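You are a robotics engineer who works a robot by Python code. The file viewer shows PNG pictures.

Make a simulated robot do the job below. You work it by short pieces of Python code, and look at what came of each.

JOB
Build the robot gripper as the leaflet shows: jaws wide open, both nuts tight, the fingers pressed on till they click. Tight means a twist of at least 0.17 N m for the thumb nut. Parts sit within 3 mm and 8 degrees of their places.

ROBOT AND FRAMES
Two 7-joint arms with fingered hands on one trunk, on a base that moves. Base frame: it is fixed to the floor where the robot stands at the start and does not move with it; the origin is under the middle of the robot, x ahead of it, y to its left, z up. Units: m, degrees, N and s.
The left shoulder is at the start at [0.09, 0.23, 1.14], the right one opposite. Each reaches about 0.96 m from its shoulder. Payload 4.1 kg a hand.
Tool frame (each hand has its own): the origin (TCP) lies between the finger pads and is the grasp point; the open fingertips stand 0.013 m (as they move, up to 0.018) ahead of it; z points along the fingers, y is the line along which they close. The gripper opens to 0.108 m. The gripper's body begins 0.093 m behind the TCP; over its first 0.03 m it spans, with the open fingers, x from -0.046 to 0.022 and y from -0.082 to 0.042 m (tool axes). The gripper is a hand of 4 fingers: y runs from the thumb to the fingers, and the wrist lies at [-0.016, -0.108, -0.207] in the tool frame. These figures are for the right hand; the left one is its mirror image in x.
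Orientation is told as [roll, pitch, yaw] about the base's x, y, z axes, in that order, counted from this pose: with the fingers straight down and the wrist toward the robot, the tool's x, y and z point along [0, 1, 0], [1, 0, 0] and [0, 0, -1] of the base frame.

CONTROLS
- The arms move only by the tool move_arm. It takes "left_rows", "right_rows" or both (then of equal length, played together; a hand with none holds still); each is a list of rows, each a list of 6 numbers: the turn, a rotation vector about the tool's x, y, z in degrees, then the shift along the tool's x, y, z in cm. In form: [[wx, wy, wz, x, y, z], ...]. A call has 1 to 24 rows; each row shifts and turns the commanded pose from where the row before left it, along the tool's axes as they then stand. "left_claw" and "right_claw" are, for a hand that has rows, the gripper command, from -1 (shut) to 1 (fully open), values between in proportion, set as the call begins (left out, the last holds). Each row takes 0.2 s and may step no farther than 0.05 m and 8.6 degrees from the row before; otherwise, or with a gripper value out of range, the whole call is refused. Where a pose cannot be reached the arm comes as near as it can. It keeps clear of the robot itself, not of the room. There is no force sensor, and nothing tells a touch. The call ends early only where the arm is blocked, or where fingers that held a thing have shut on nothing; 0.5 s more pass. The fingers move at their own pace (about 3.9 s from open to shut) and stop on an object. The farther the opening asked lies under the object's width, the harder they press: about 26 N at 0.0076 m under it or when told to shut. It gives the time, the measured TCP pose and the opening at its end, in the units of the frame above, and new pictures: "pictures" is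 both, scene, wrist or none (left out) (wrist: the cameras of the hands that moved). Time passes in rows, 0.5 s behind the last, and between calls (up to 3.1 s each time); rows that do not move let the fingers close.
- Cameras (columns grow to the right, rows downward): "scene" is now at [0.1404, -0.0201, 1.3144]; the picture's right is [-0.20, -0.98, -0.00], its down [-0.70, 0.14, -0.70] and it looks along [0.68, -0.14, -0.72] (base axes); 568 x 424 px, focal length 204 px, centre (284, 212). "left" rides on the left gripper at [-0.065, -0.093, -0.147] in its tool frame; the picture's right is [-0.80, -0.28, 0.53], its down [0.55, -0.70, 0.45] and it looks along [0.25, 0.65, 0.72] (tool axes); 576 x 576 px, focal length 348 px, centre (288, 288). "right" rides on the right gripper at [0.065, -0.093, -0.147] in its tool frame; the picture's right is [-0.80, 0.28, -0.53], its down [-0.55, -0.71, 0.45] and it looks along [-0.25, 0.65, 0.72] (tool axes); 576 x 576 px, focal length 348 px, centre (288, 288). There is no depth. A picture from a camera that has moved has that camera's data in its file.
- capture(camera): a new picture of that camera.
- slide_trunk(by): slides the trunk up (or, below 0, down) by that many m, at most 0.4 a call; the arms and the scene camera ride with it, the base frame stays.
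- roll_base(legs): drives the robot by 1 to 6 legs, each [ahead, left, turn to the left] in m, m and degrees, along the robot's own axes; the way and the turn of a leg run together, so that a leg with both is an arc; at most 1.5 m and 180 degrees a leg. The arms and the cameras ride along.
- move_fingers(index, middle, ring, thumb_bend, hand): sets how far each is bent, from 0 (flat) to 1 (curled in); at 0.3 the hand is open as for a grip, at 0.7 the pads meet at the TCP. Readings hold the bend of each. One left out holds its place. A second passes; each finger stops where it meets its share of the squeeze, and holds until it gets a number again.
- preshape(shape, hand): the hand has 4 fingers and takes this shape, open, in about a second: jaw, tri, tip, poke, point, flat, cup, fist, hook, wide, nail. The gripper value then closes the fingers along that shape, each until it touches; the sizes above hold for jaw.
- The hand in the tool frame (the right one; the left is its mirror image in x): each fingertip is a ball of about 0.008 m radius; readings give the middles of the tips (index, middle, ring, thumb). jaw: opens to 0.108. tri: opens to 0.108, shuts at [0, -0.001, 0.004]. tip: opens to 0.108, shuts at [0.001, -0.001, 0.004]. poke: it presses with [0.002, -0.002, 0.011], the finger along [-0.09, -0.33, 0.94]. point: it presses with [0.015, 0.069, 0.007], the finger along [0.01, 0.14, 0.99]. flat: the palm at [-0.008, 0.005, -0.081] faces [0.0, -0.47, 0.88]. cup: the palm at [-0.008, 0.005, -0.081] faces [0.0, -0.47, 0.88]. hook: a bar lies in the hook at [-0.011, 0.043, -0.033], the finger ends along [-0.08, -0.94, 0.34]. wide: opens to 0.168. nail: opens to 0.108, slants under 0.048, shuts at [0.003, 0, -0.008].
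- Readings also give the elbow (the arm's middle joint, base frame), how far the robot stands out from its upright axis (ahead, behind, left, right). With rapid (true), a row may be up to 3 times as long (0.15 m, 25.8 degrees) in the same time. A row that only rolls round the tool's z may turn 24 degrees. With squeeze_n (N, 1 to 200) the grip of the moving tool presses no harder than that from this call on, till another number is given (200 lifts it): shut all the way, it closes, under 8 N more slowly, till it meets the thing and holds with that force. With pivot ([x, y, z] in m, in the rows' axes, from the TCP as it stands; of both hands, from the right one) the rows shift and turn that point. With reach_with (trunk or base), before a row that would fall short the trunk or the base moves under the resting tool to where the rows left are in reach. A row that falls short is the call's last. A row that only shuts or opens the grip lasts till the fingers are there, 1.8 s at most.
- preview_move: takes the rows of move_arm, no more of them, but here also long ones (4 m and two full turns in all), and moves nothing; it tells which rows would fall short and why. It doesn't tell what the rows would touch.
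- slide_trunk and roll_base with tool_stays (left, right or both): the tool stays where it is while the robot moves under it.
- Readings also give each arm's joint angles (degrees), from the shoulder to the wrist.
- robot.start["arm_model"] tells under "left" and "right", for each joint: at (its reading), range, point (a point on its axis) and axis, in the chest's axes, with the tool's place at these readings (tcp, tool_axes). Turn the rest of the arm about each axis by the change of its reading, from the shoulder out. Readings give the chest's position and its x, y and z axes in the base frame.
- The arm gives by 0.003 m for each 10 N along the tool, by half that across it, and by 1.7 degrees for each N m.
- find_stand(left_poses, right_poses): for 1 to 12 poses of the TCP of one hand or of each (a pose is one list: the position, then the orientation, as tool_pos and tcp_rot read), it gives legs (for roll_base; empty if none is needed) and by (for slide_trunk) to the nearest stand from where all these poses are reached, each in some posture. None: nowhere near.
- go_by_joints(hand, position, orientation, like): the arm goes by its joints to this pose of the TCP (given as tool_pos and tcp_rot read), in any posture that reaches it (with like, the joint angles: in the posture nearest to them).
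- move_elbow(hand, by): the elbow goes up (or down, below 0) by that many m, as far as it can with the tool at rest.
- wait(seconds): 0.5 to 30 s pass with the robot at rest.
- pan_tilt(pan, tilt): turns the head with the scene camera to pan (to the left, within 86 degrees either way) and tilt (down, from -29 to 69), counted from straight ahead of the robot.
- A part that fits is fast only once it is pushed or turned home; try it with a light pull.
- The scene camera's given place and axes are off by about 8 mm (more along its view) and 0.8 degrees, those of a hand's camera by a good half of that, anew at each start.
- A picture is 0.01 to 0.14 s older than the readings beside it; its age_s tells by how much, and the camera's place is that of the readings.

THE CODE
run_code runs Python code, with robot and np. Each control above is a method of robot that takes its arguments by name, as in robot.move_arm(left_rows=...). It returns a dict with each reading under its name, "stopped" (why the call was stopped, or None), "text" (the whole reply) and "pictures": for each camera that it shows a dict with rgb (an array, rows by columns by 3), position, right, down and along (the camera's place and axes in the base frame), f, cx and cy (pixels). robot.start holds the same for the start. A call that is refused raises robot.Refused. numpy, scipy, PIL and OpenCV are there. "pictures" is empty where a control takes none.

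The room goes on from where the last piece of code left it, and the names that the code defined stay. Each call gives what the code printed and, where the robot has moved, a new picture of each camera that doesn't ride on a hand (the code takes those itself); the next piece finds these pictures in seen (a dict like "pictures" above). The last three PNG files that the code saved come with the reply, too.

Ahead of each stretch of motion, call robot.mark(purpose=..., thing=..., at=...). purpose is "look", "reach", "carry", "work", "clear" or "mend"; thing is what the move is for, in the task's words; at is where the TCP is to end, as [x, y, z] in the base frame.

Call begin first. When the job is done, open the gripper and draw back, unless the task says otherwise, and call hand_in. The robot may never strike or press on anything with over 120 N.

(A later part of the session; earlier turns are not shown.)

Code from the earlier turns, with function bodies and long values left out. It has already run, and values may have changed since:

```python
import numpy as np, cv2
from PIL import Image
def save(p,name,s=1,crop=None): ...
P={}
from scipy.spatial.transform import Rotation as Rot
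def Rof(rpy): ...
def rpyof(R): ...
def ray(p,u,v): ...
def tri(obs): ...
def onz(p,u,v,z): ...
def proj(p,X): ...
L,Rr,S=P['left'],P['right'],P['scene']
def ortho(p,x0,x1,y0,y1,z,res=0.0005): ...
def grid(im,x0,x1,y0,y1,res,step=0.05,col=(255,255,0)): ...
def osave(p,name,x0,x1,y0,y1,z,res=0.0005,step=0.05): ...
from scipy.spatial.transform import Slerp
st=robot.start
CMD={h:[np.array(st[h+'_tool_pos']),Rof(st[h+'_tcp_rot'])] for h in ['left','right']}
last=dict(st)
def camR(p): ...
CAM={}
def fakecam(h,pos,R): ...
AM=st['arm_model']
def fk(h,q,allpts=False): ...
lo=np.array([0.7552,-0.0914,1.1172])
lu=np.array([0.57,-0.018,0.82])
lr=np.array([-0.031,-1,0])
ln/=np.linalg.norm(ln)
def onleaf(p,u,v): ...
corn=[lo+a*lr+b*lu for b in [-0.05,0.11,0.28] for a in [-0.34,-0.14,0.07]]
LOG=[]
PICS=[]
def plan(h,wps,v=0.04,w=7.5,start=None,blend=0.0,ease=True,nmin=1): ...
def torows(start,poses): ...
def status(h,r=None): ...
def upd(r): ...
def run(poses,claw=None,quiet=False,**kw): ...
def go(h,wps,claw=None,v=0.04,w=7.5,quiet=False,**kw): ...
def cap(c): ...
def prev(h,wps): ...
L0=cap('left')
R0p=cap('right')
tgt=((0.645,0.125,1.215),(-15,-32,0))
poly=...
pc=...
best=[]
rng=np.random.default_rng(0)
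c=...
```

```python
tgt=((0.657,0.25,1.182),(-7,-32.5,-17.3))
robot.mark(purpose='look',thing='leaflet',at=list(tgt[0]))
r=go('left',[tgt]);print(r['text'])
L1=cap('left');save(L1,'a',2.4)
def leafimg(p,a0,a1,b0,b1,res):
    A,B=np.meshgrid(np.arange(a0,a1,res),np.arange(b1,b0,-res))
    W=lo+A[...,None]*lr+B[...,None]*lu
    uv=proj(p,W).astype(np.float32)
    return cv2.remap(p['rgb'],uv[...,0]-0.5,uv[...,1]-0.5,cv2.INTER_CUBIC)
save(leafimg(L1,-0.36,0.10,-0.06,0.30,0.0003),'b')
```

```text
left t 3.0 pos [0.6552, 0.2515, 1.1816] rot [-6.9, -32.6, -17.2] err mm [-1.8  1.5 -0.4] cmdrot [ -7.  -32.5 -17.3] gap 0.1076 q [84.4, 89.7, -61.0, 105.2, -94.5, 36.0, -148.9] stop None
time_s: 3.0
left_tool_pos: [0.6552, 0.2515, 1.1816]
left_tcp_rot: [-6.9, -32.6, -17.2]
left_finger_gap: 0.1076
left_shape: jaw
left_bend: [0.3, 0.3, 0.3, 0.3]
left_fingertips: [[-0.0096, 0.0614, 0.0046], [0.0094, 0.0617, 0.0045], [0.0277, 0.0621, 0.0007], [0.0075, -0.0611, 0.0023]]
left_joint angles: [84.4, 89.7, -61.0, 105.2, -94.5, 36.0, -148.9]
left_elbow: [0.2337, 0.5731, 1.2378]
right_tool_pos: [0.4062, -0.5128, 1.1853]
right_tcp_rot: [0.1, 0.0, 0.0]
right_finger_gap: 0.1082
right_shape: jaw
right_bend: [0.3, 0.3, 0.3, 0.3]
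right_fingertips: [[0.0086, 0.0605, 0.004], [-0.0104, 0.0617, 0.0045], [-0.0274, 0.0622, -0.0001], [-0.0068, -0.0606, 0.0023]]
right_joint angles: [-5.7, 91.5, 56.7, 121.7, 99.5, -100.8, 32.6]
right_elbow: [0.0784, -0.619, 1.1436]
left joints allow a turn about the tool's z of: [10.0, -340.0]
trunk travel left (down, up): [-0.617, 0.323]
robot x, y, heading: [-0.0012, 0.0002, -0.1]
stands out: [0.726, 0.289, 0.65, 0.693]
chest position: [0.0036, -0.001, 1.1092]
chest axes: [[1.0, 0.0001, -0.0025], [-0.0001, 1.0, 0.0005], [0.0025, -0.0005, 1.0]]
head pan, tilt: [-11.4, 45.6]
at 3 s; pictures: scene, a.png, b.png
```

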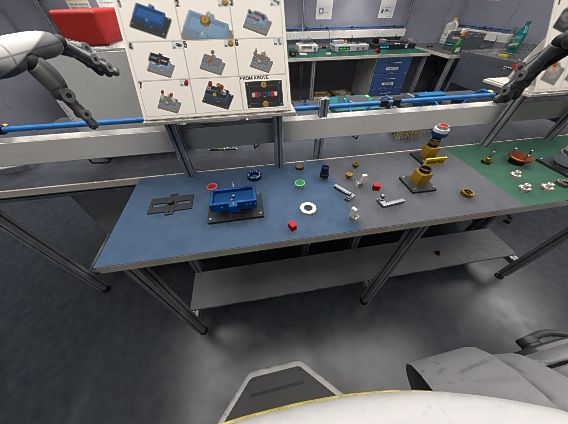

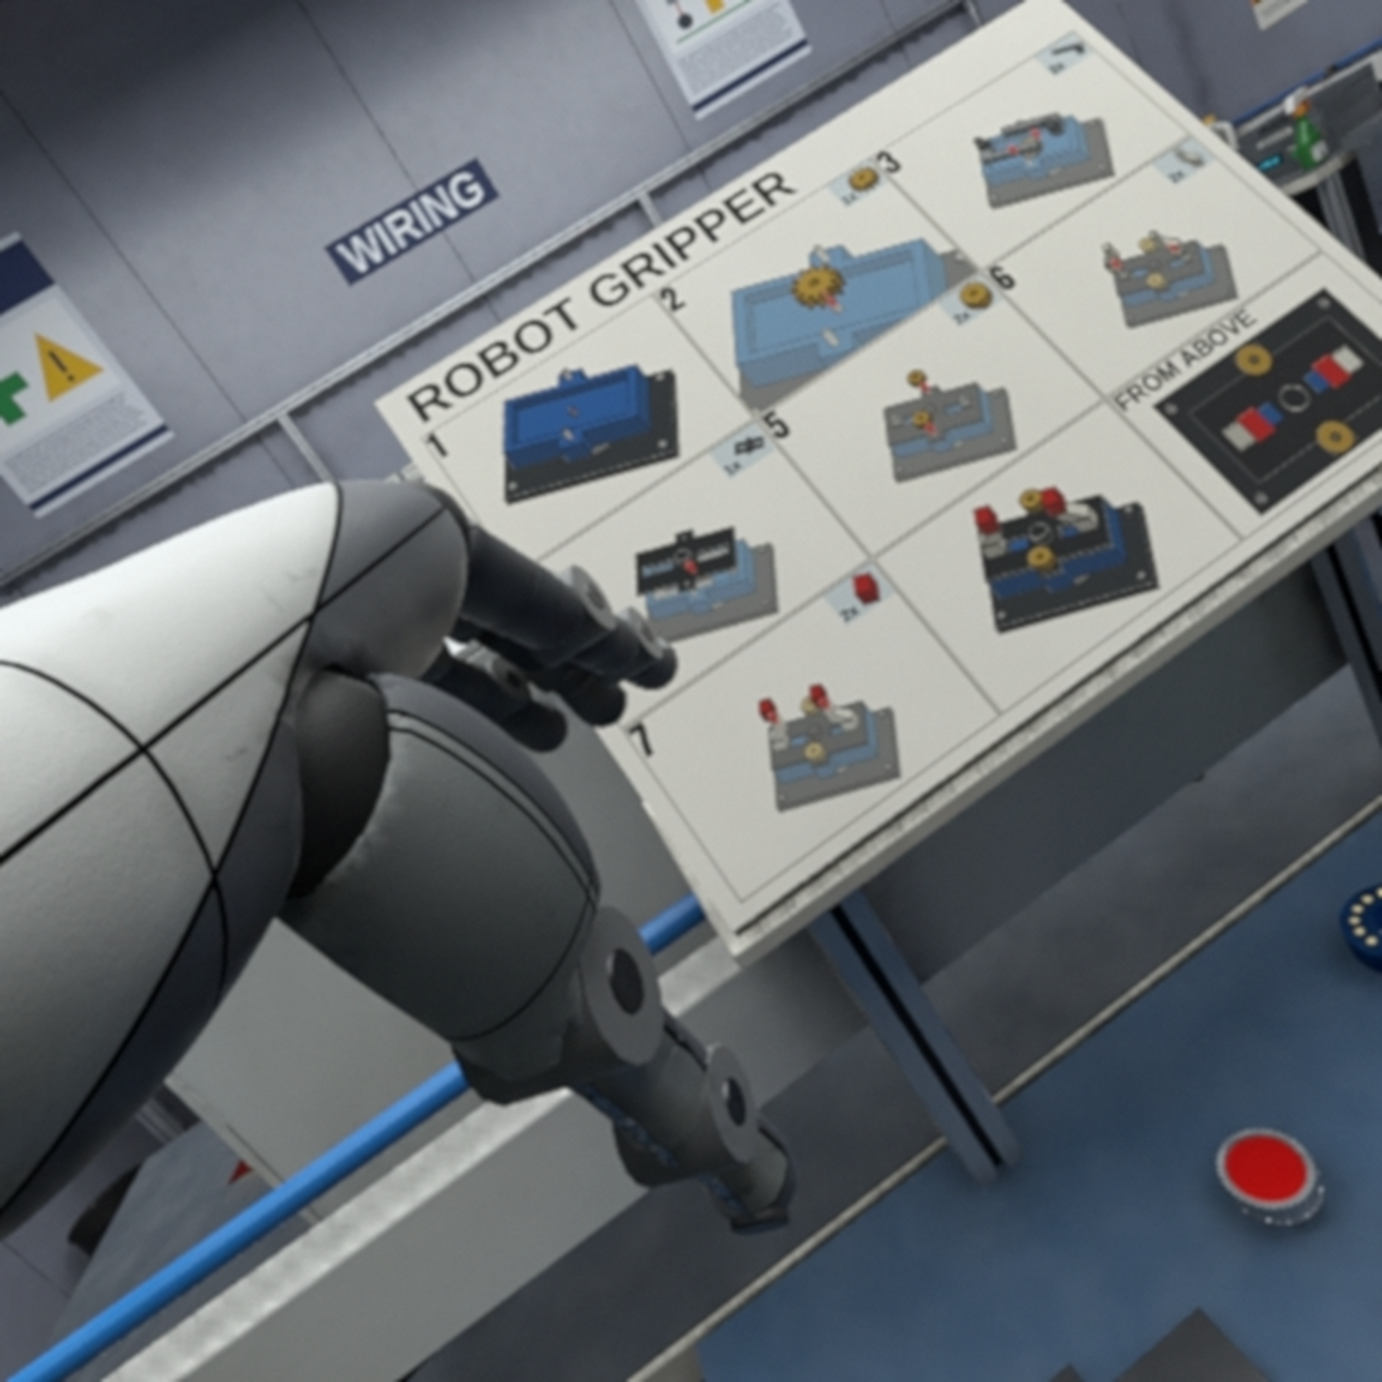

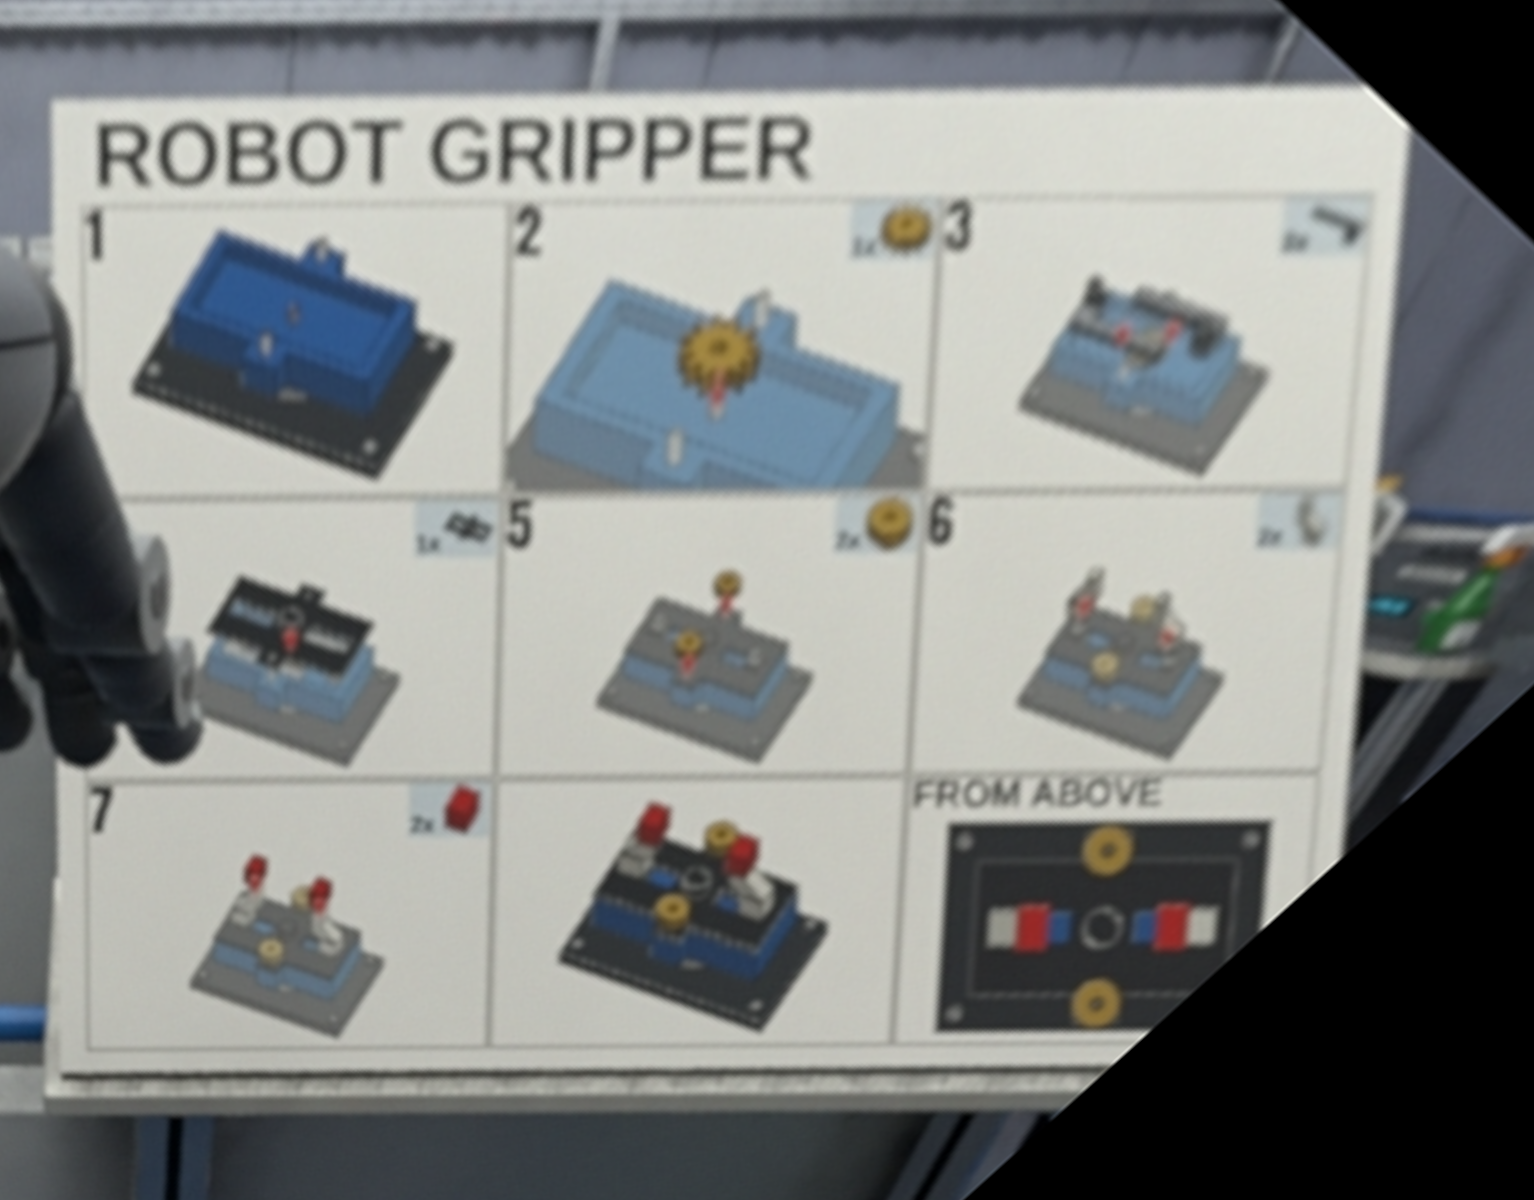

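```python
S1=cap('scene')
save(S1,'a',5,(120,90,400,250))
print('ledge right corner',tri([(L0,1345/3.5,495/3.5),(S1,296,112.5)]))
print('ledge left corner',tri([(L1,735/2.4,955/2.4),(S1,143,122.5)]))
print('red filter',tri([(L1,1266/2.4,1168/2.4),(L0,411/1.5,563/1.5)]))
print('L post foot',onz(L1,985/2.4,1185/2.4,0.85))
# white beam lower/upper edge in x-z
def xz(p,u,v):
    o,d=ray(p,u,v);T=Rot.from_euler('z',1.8,degrees=True).as_matrix();o=T@o;d=T@d;return o[[0,2]],d[[0,2]]
def xzi(a,b):
    t=np.linalg.solve(np.array([a[1],-b[1]]).T,b[0]-a[0]);return a[0]+t[0]*a[1]
print('beam low',xzi(xz(L0,700/1.5,193/1.5),xz(S1,760/2.5,349/2.5)))
print('beam up',xzi(xz(L0,780/1.5,52/1.5),xz(S1,760/2.5,305/2.5)))
prev('right',[((0.59,-0.37,1.02),(0,0,8)),((0.765,-0.22,0.91),(0,0,15)),((0.793,-0.211,0.862),(0,0,15)),((0.72,-0.19,0.93),(0,0,20)),((0.617,0.042,0.95),(0,0,88)),((0.617,0.042,0.90),(0,0,88))])
```

```text
ledge right corner (array([ 0.7381, -0.174 ,  1.0936]), array([0.0002, 0.0002]))
ledge left corner (array([0.7756, 0.2537, 1.0812]), array([0.0033, 0.0033]))
red filter (array([0.7333, 0.1188, 0.8623]), array([0.0014, 0.0014]))
L post foot [0.8224 0.2164 0.85  ]
beam low [0.8375 0.9609]
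beam up [0.8479 1.0213]
every row is in reach
right fingertips at the last pose, as now bent (base frame): [[0.609, 0.104, 0.898], [0.628, 0.104, 0.898], [0.646, 0.104, 0.902], [0.621, -0.018, 0.9]]
at 3 s; pictures: scene, a.png
```

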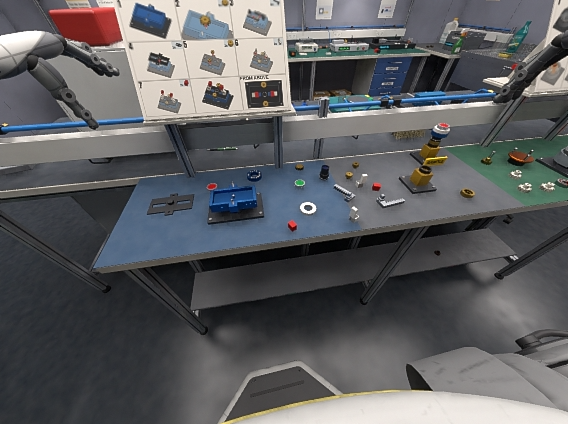

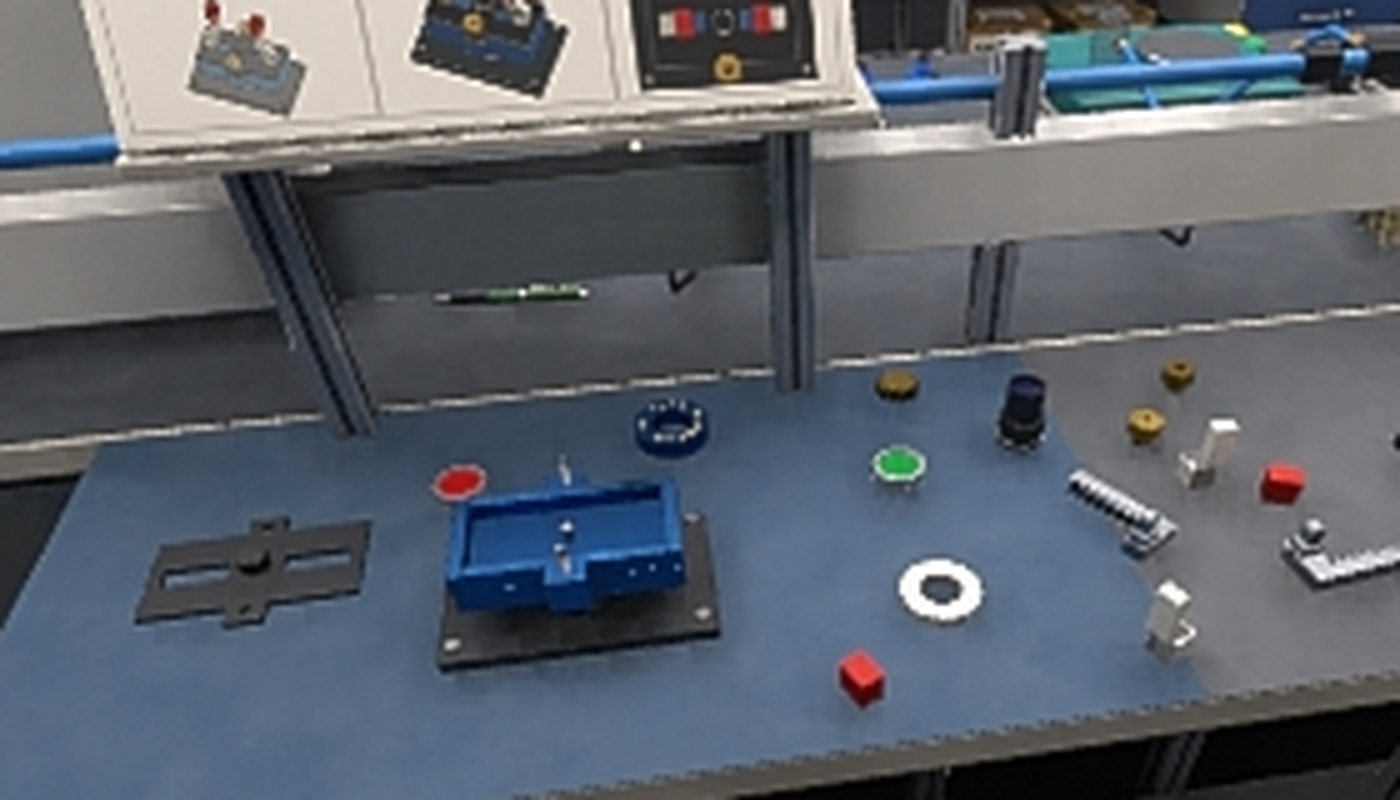

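```python
def cl(gap): return float(np.clip(gap/0.108*2-1,-1,1))
robot.mark(purpose='reach',thing='pinion',at=[0.793,-0.211,0.863])
upd(robot.preshape(shape='tri',hand='right'))
r=go('right',[((0.58,-0.37,1.01),(0,0,5))],claw=cl(0.05),v=0.035)
print(r['right_fingertips'],r['right_bend'],r['chest position'],r['chest axes'])
R1=cap('right');save(R1,'a',2.4)
print(R1['meas'][1].T@(R1['position']-R1['meas'][0]))
```

```text
right t 7.0 pos [0.5783, -0.3688, 1.0121] rot [0.0, -0.1, 4.9] err mm [-1.7  1.2  2.1] cmdrot [0. 0. 5.] gap 0.0479 q [-31.8, 131.9, 25.2, 124.6, 79.1, -33.1, 60.8] stop None
[[0.0095, 0.0322, 0.0055], [-0.0105, 0.0322, 0.0047], [-0.0267, -0.0082, -0.06], [-0.0024, -0.033, 0.0031]] [0.51, 0.52, 0.95, 0.53] [0.0032, -0.0005, 1.1094] [[1.0, 0.0001, -0.0031], [-0.0001, 1.0, 0.0], [0.0031, 0.0, 1.0]]
[ 0.0656 -0.0927 -0.1499]
at 7 s; pictures: scene, a.png
```

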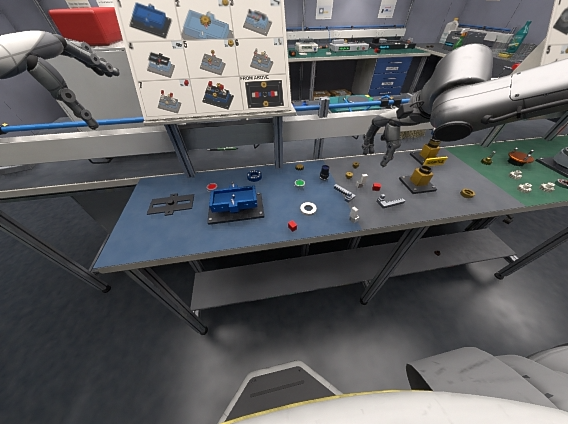

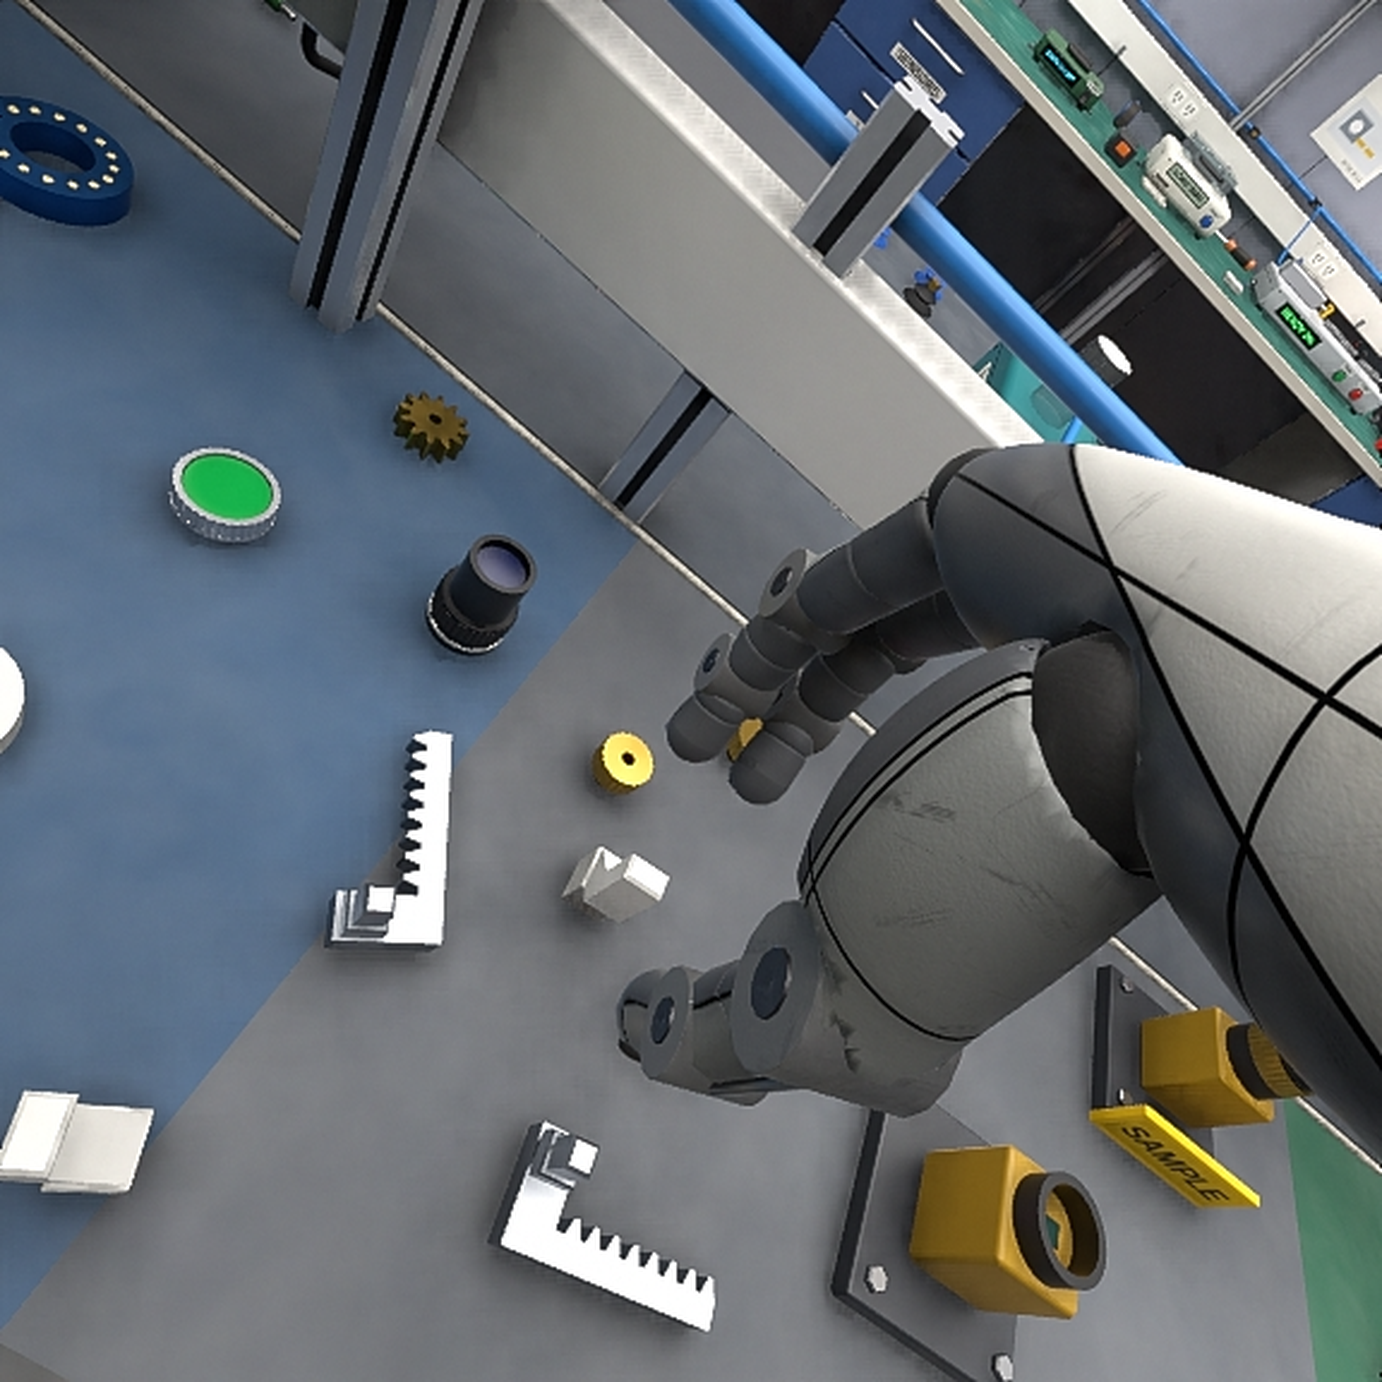

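```python
def capavg(c,n=4):
    p=cap(c);acc=p['rgb'].astype(np.float32)
    for i in range(n-1): acc+=robot.capture(camera=c)['pictures'][c]['rgb']
    p['rgb']=np.clip(acc/n+0.5,0,255).astype(np.uint8);return p
def zoom(p,u0,v0,u1,v1,s=8,step=10,lines=None,pts=None,gamma=1.0):
    u0,v0,u1,v1=[int(round(a)) for a in (u0,v0,u1,v1)]
    im=np.array(Image.fromarray(p['rgb']).crop((u0,v0,u1,v1)).resize((int((u1-u0)*s),int((v1-v0)*s)),Image.BICUBIC))
    if gamma!=1: im=(255*(im/255.)**gamma).astype(np.uint8)
    col=(255,0,255)
    for u in range(int(np.ceil(u0/step))*step,u1,step):
        c=int((u-u0)*s);cv2.line(im,(c,0),(c,8),col,1);cv2.putText(im,str(u),(c-12,20),0,0.4,col,1)
        for v in range(int(np.ceil(v0/step))*step,v1,step): cv2.circle(im,(c,int((v-v0)*s)),1,col,-1)
    for v in range(int(np.ceil(v0/step))*step,v1,step):
        c=int((v-v0)*s);cv2.line(im,(0,c),(8,c),col,1);cv2.putText(im,str(v),(10,c+4),0,0.4,col,1)
    for l in lines or []:
        c=(0,255,0)
        if isinstance(l,tuple): l,c=l
        q=((np.asarray(l)-[u0,v0])*s*16-8).astype(np.int32);cv2.polylines(im,[q],False,c,1,cv2.LINE_AA,4)
    for q in (pts if pts is not None else []):
        cv2.drawMarker(im,(int((q[0]-u0)*s),int((q[1]-v0)*s)),(255,0,0),cv2.MARKER_CROSS,9,1)
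    return im
def hcat(*ims):
    H=max(i.shape[0] for i in ims);return np.hstack([np.pad(i,((0,H-i.shape[0]),(0,4),(0,0))) for i in ims])
def vcat(*ims):
    W=max(i.shape[1] for i in ims);return np.vstack([np.pad(i,((0,4),(0,W-i.shape[1]),(0,0))) for i in ims])
R1=capavg('right')
save(hcat(zoom(R1,125,295,200,405,9),zoom(R1,195,455,305,565,9)),'a')
save(vcat(hcat(zoom(R1,0,445,80,505,9),zoom(R1,220,295,300,395,9)),zoom(R1,155,155,205,200,12)),'b')
save(vcat(hcat(zoom(R0p,70,205,125,275,12),zoom(R0p,120,290,195,360,12)),hcat(zoom(R0p,0,255,50,315,10),zoom(R0p,140,210,225,305,8))),'c')
print('beam low',xzi(xz(R1,600/2.4,290/2.4),xz(S1,760/2.5,349/2.5)),xzi(xz(R1,600/2.4,290/2.4),xz(L0,700/1.5,193/1.5)))
```

```text
beam low [0.7684 0.996 ] [0.8552 0.9444]
at 7 s; pictures: a.png, b.png, c.png
```

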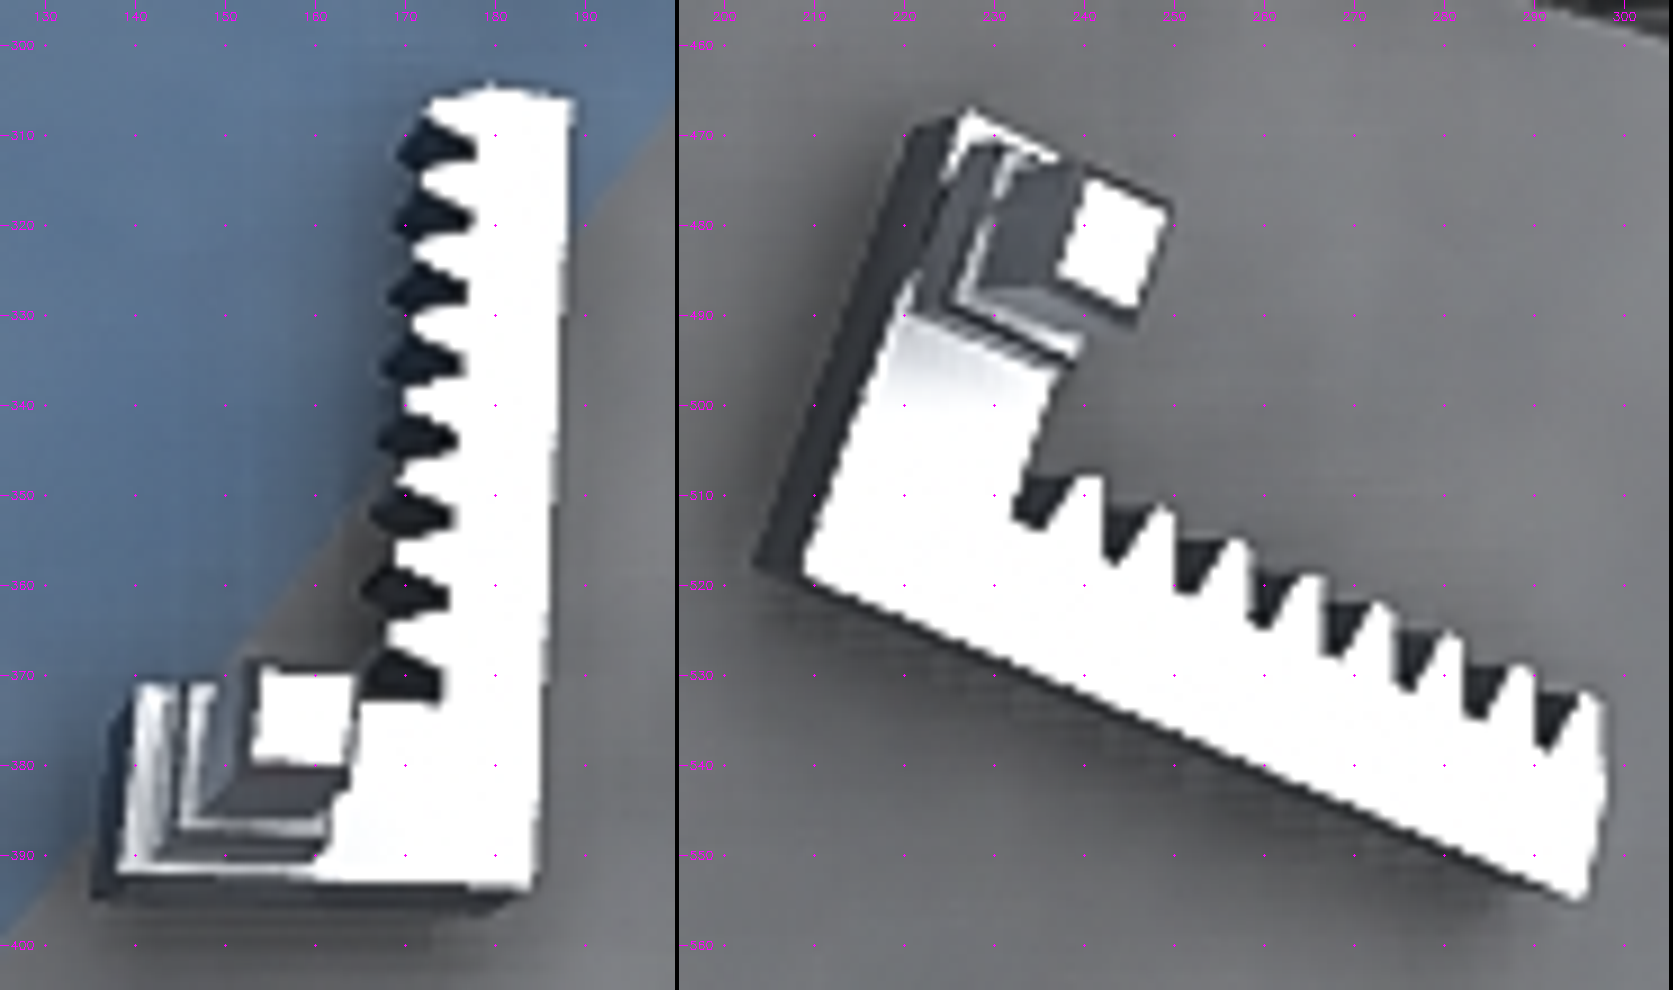

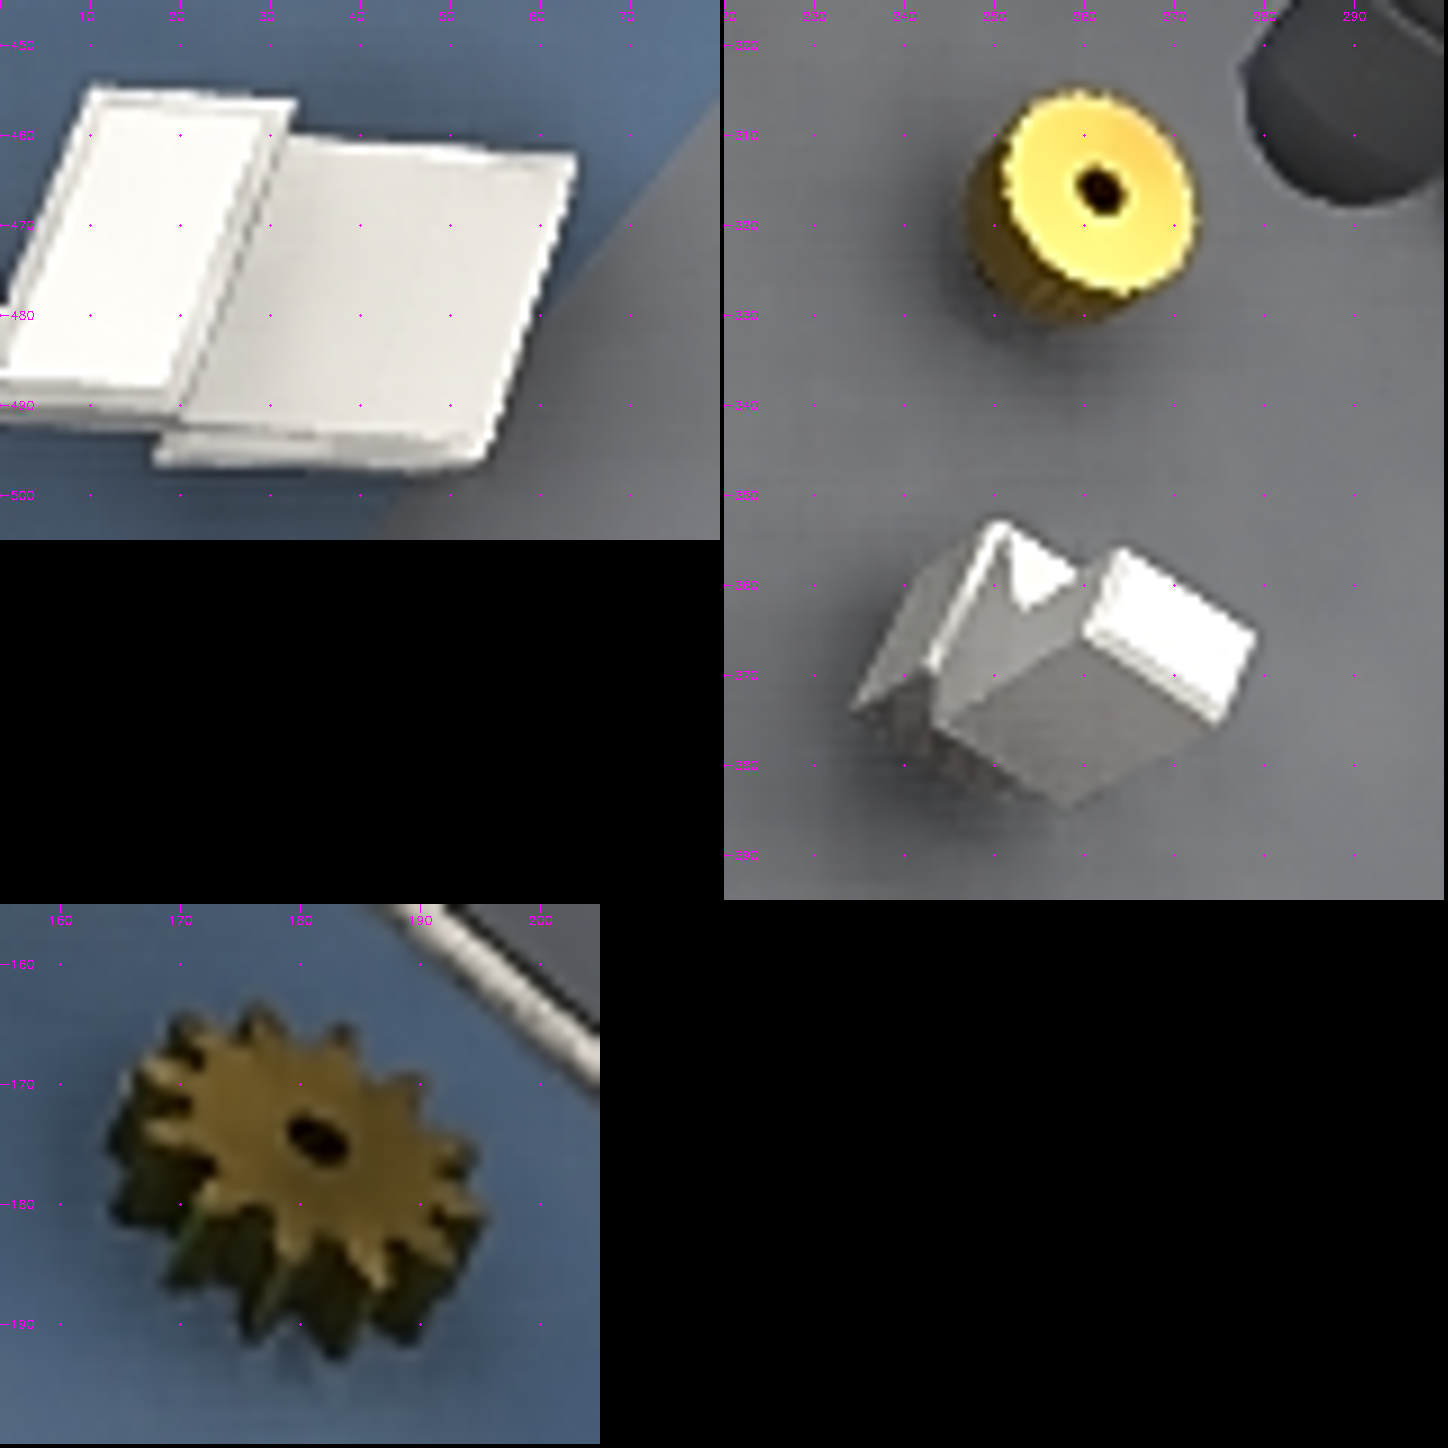

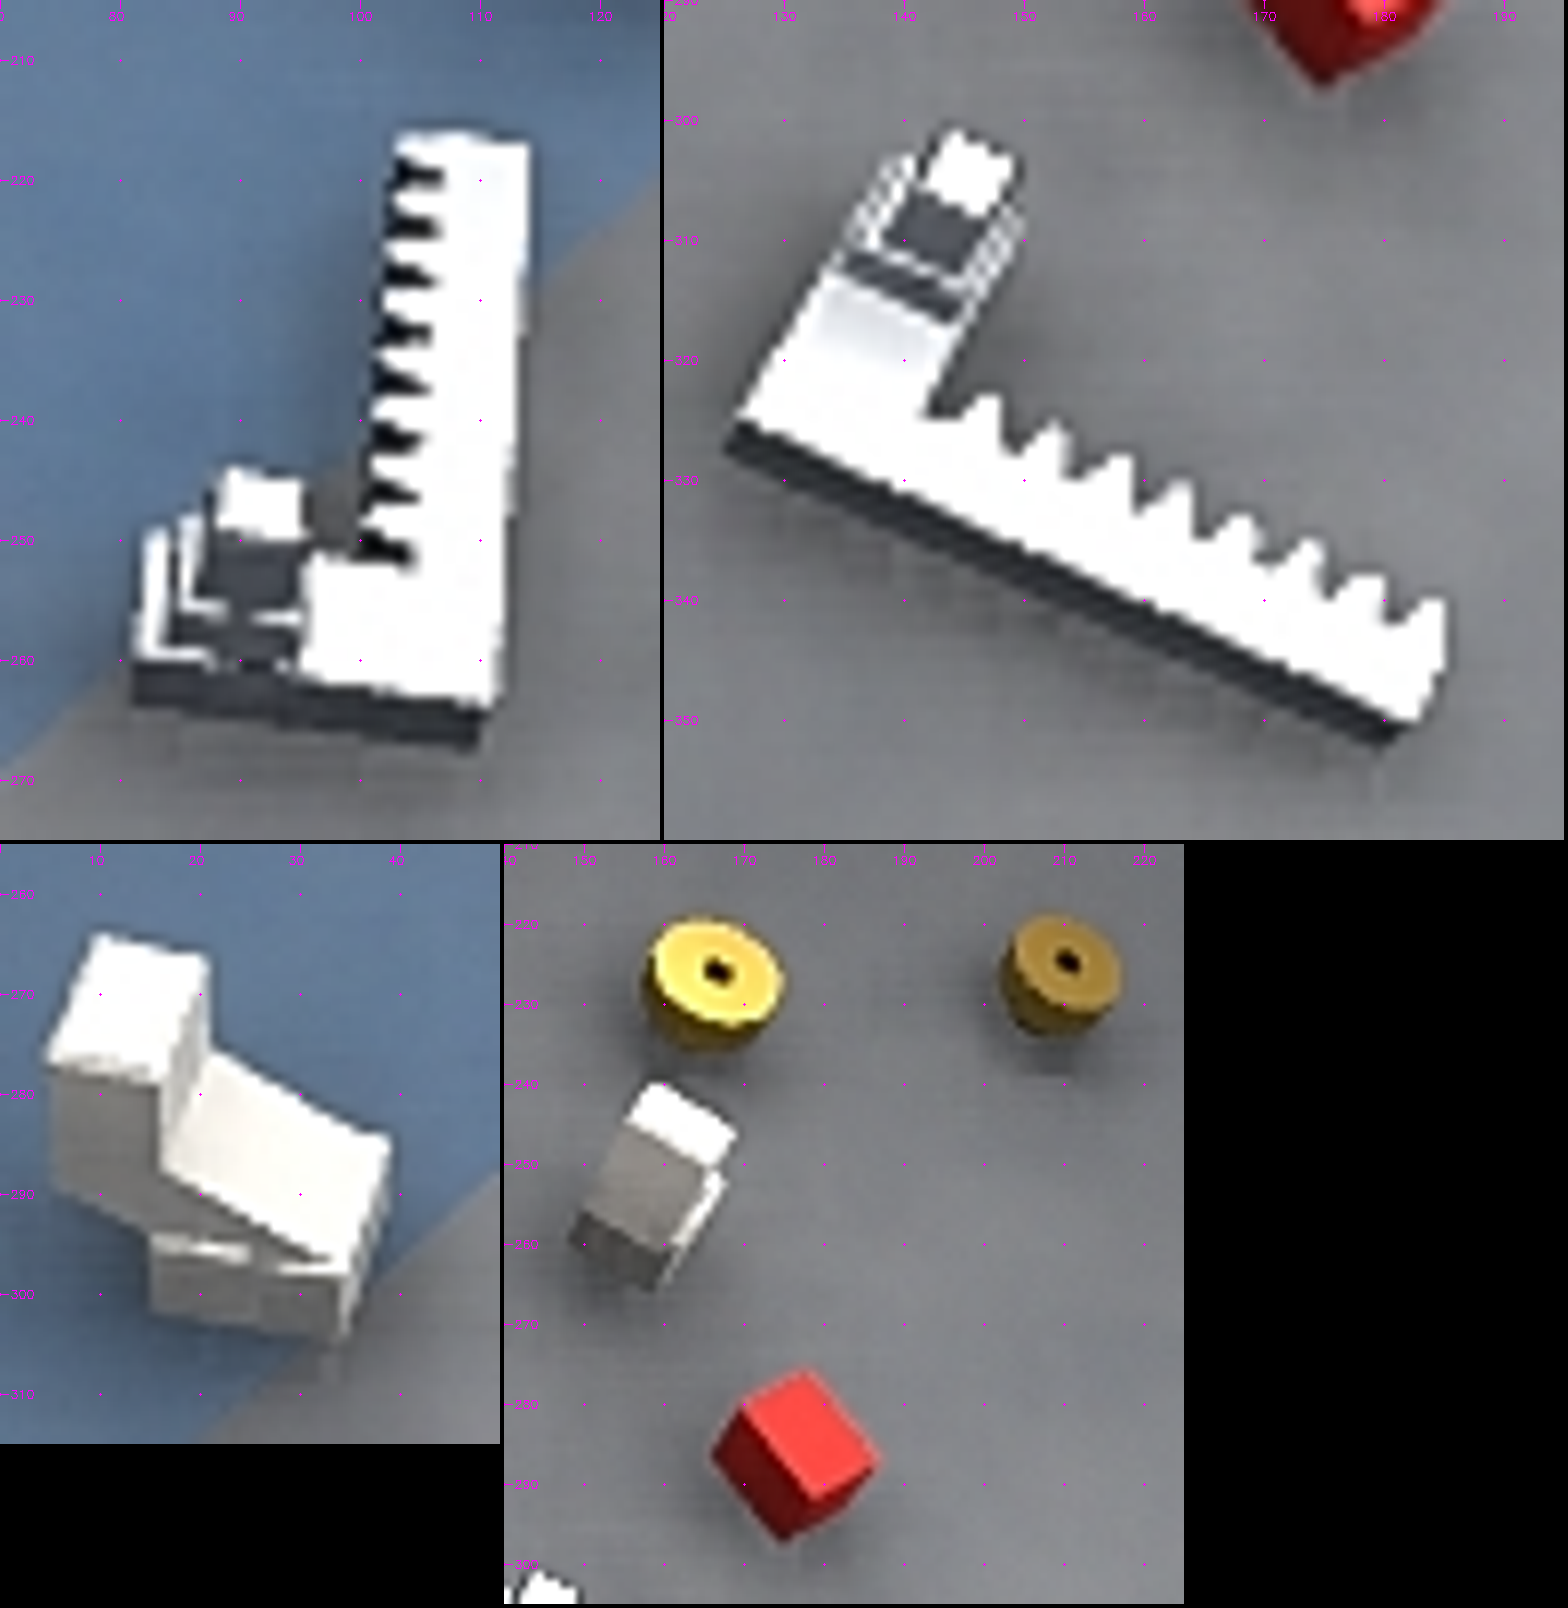

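```python
F={}
def ob(n,p,u,v): F.setdefault(n,{})[p['id']]=(u,v)
def T(n,ids=None): return tri([(PICS[i],*uv) for i,uv in F[n].items() if ids is None or i in ids])
def A(x,y): return 125+x/9,295+y/9
def B(x,y): return 195+(x-679)/9,455+y/9
def C(x,y): return 70+x/12,205+y/12
def D(x,y): return 120+(x-664)/12,290+y/12
for n,a,b in [('rA_corner',A(531,888),C(497,706)),('rA_end',A(574,98),C(530,143)),('rA_arm',A(116,873),C(135,657)),('rA_armbot',A(90,897),C(130,698)),('rA_peg',A(305,718),C(260,504)),('rA_in',A(441,706),C(415,567)),
   ('rB_corner',B(802,572),D(737,415)),('rB_cornerbot',B(752,565),D(722,447)),('rB_end',B(1583,903),D(1417,724)),('rB_peg',B(1113,243),D(967,171)),('rB_in',B(1010,518),D(921,414)),('rB_blk',B(950,302),D(850,245))]:
    ob(n,R1,*a);ob(n,R0p,*b)
ob('nutA',R1,220+(1100-724)/9,295+192/9);ob('nutA',R0p,140+(717-504)/8,210+(972-844)/8)
ob('gear',R1,155+317/12,155+(1141-904)/12);ob('gear',R0p,491/4.5,110+120/4.5)
ob('green',R1,226/2.4,486/2.4);ob('green',R0p,213/4.5,110+195/4.5)
ob('fA_top',R1,220+(1168-724)/9,295+635/9);ob('fA_top',R0p,140+(682-504)/8,210+(1125-844)/8)
ob('fB_c1',R1,297/9,445+100/9);ob('fB_c1',R0p,210/10,255+(957-844)/10)
ob('fB_c2',R1,578/9,445+155/9);ob('fB_c2',R0p,391/10,255+(1139-844)/10)
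for n in F: print(n,T(n))
print('beam low',xzi(xz(R1,600/2.4,290/2.4),xz(R0p,400/1.5,271/1.5)))
print('beam up',xzi(xz(R1,700/2.4,150/2.4),xz(L0,780/1.5,52/1.5)),xzi(xz(R1,700/2.4,150/2.4),xz(R0p,400/1.5,200/1.5)))
print('post top',tri([(R1,930/2.4,110/2.4),(R0p,334/1.5,67/1.5)]),'post/beam',tri([(R1,840/2.4,277/2.4),(R0p,318/1.5,134/1.5)]),tri([(R1,731/2.4,411/2.4),(R0p,293/1.5,199/1.5)]))
```

```text
rA_corner (array([ 0.5866, -0.3533,  0.8668]), array([0.0005, 0.0005]))
rA_end (array([ 0.6548, -0.3119,  0.8704]), array([0.0006, 0.0006]))
rA_arm (array([ 0.5679, -0.3218,  0.8668]), array([0.0007, 0.0007]))
rA_armbot (array([ 0.5682, -0.3218,  0.857 ]), array([0.0004, 0.0004]))
rA_peg (array([ 0.5793, -0.3258,  0.8902]), array([0.0008, 0.0008]))
rA_in (array([ 0.5951, -0.3367,  0.8692]), array([0.0004, 0.0004]))
rB_corner (array([ 0.5199, -0.4187,  0.868 ]), array([0.001, 0.001]))
rB_cornerbot (array([ 0.5204, -0.4186,  0.8569]), array([0.0006, 0.0006]))
rB_end (array([ 0.5287, -0.5   ,  0.8667]), array([0.0007, 0.0007]))
rB_peg (array([ 0.5478, -0.4238,  0.8899]), array([0.0007, 0.0007]))
rB_in (array([ 0.5311, -0.4344,  0.867 ]), array([0.0008, 0.0008]))
rB_blk (array([ 0.5406, -0.4178,  0.8755]), array([0.0011, 0.0011]))
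nutA (array([ 0.6931, -0.3771,  0.8748]), array([0.0005, 0.0005]))
gear (array([ 0.7869, -0.2153,  0.8715]), array([0.0002, 0.0002]))
green (array([ 0.6838, -0.1868,  0.8721]), array([0.0004, 0.0004]))
fA_top (array([ 0.6288, -0.3952,  0.912 ]), array([0.0006, 0.0006]))
fB_c1 (array([ 0.4981, -0.2957,  0.9128]), array([0.0007, 0.0007]))
fB_c2 (array([ 0.506 , -0.3107,  0.8748]), array([0.0006, 0.0006]))
beam low [0.9447 0.8911]
beam up [0.841  1.0265] [0.8859 1.0093]
post top (array([ 0.8538, -0.3076,  1.0852]), array([0.0003, 0.0003])) post/beam (array([ 0.8467, -0.3203,  1.0238]), array([0.0006, 0.0006])) (array([ 0.8515, -0.3217,  0.9385]), array([0.0016, 0.0016]))
at 7 s; pictures: none, as the robot has not moved
```

```python
r=go('right',[((0.72,-0.245,0.955),(0,0,11)),((0.768,-0.217,0.905),(0,0,13),0.025)],v=0.035)
R2=capavg('right')
def tipsW(p):
    pos,R=p['meas'];return p['tips']@R.T+pos
def ballcirc(p,X,r):
    d=X-p['position'];d/=np.linalg.norm(d);a=np.cross(d,[0,0,1.]);a/=np.linalg.norm(a);b=np.cross(d,a)
    t=np.linspace(0,2*np.pi,41)[:,None];return proj(p,X+r*(a*np.cos(t)+b*np.sin(t)))
save(R2,'a',2.2)
save(zoom(R2,210,260,380,450,7,lines=[ballcirc(R2,X,0.008) for X in tipsW(R2)],gamma=0.7),'b')
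print(R2['meas'][1].T@(R2['position']-R2['meas'][0]))
```

```text
right t 8.8 pos [0.684, -0.2745, 0.9701] rot [0.0, -0.1, 9.5] err mm [-84.  -57.5  65.1] cmdrot [ 0.  0. 13.] gap 0.0476 q [-66.1, 146.3, 58.5, 106.7, 76.1, -35.7, 61.8] stop None
[ 0.0662 -0.0922 -0.1485]
at 9 s; pictures: scene, a.png, b.png
```

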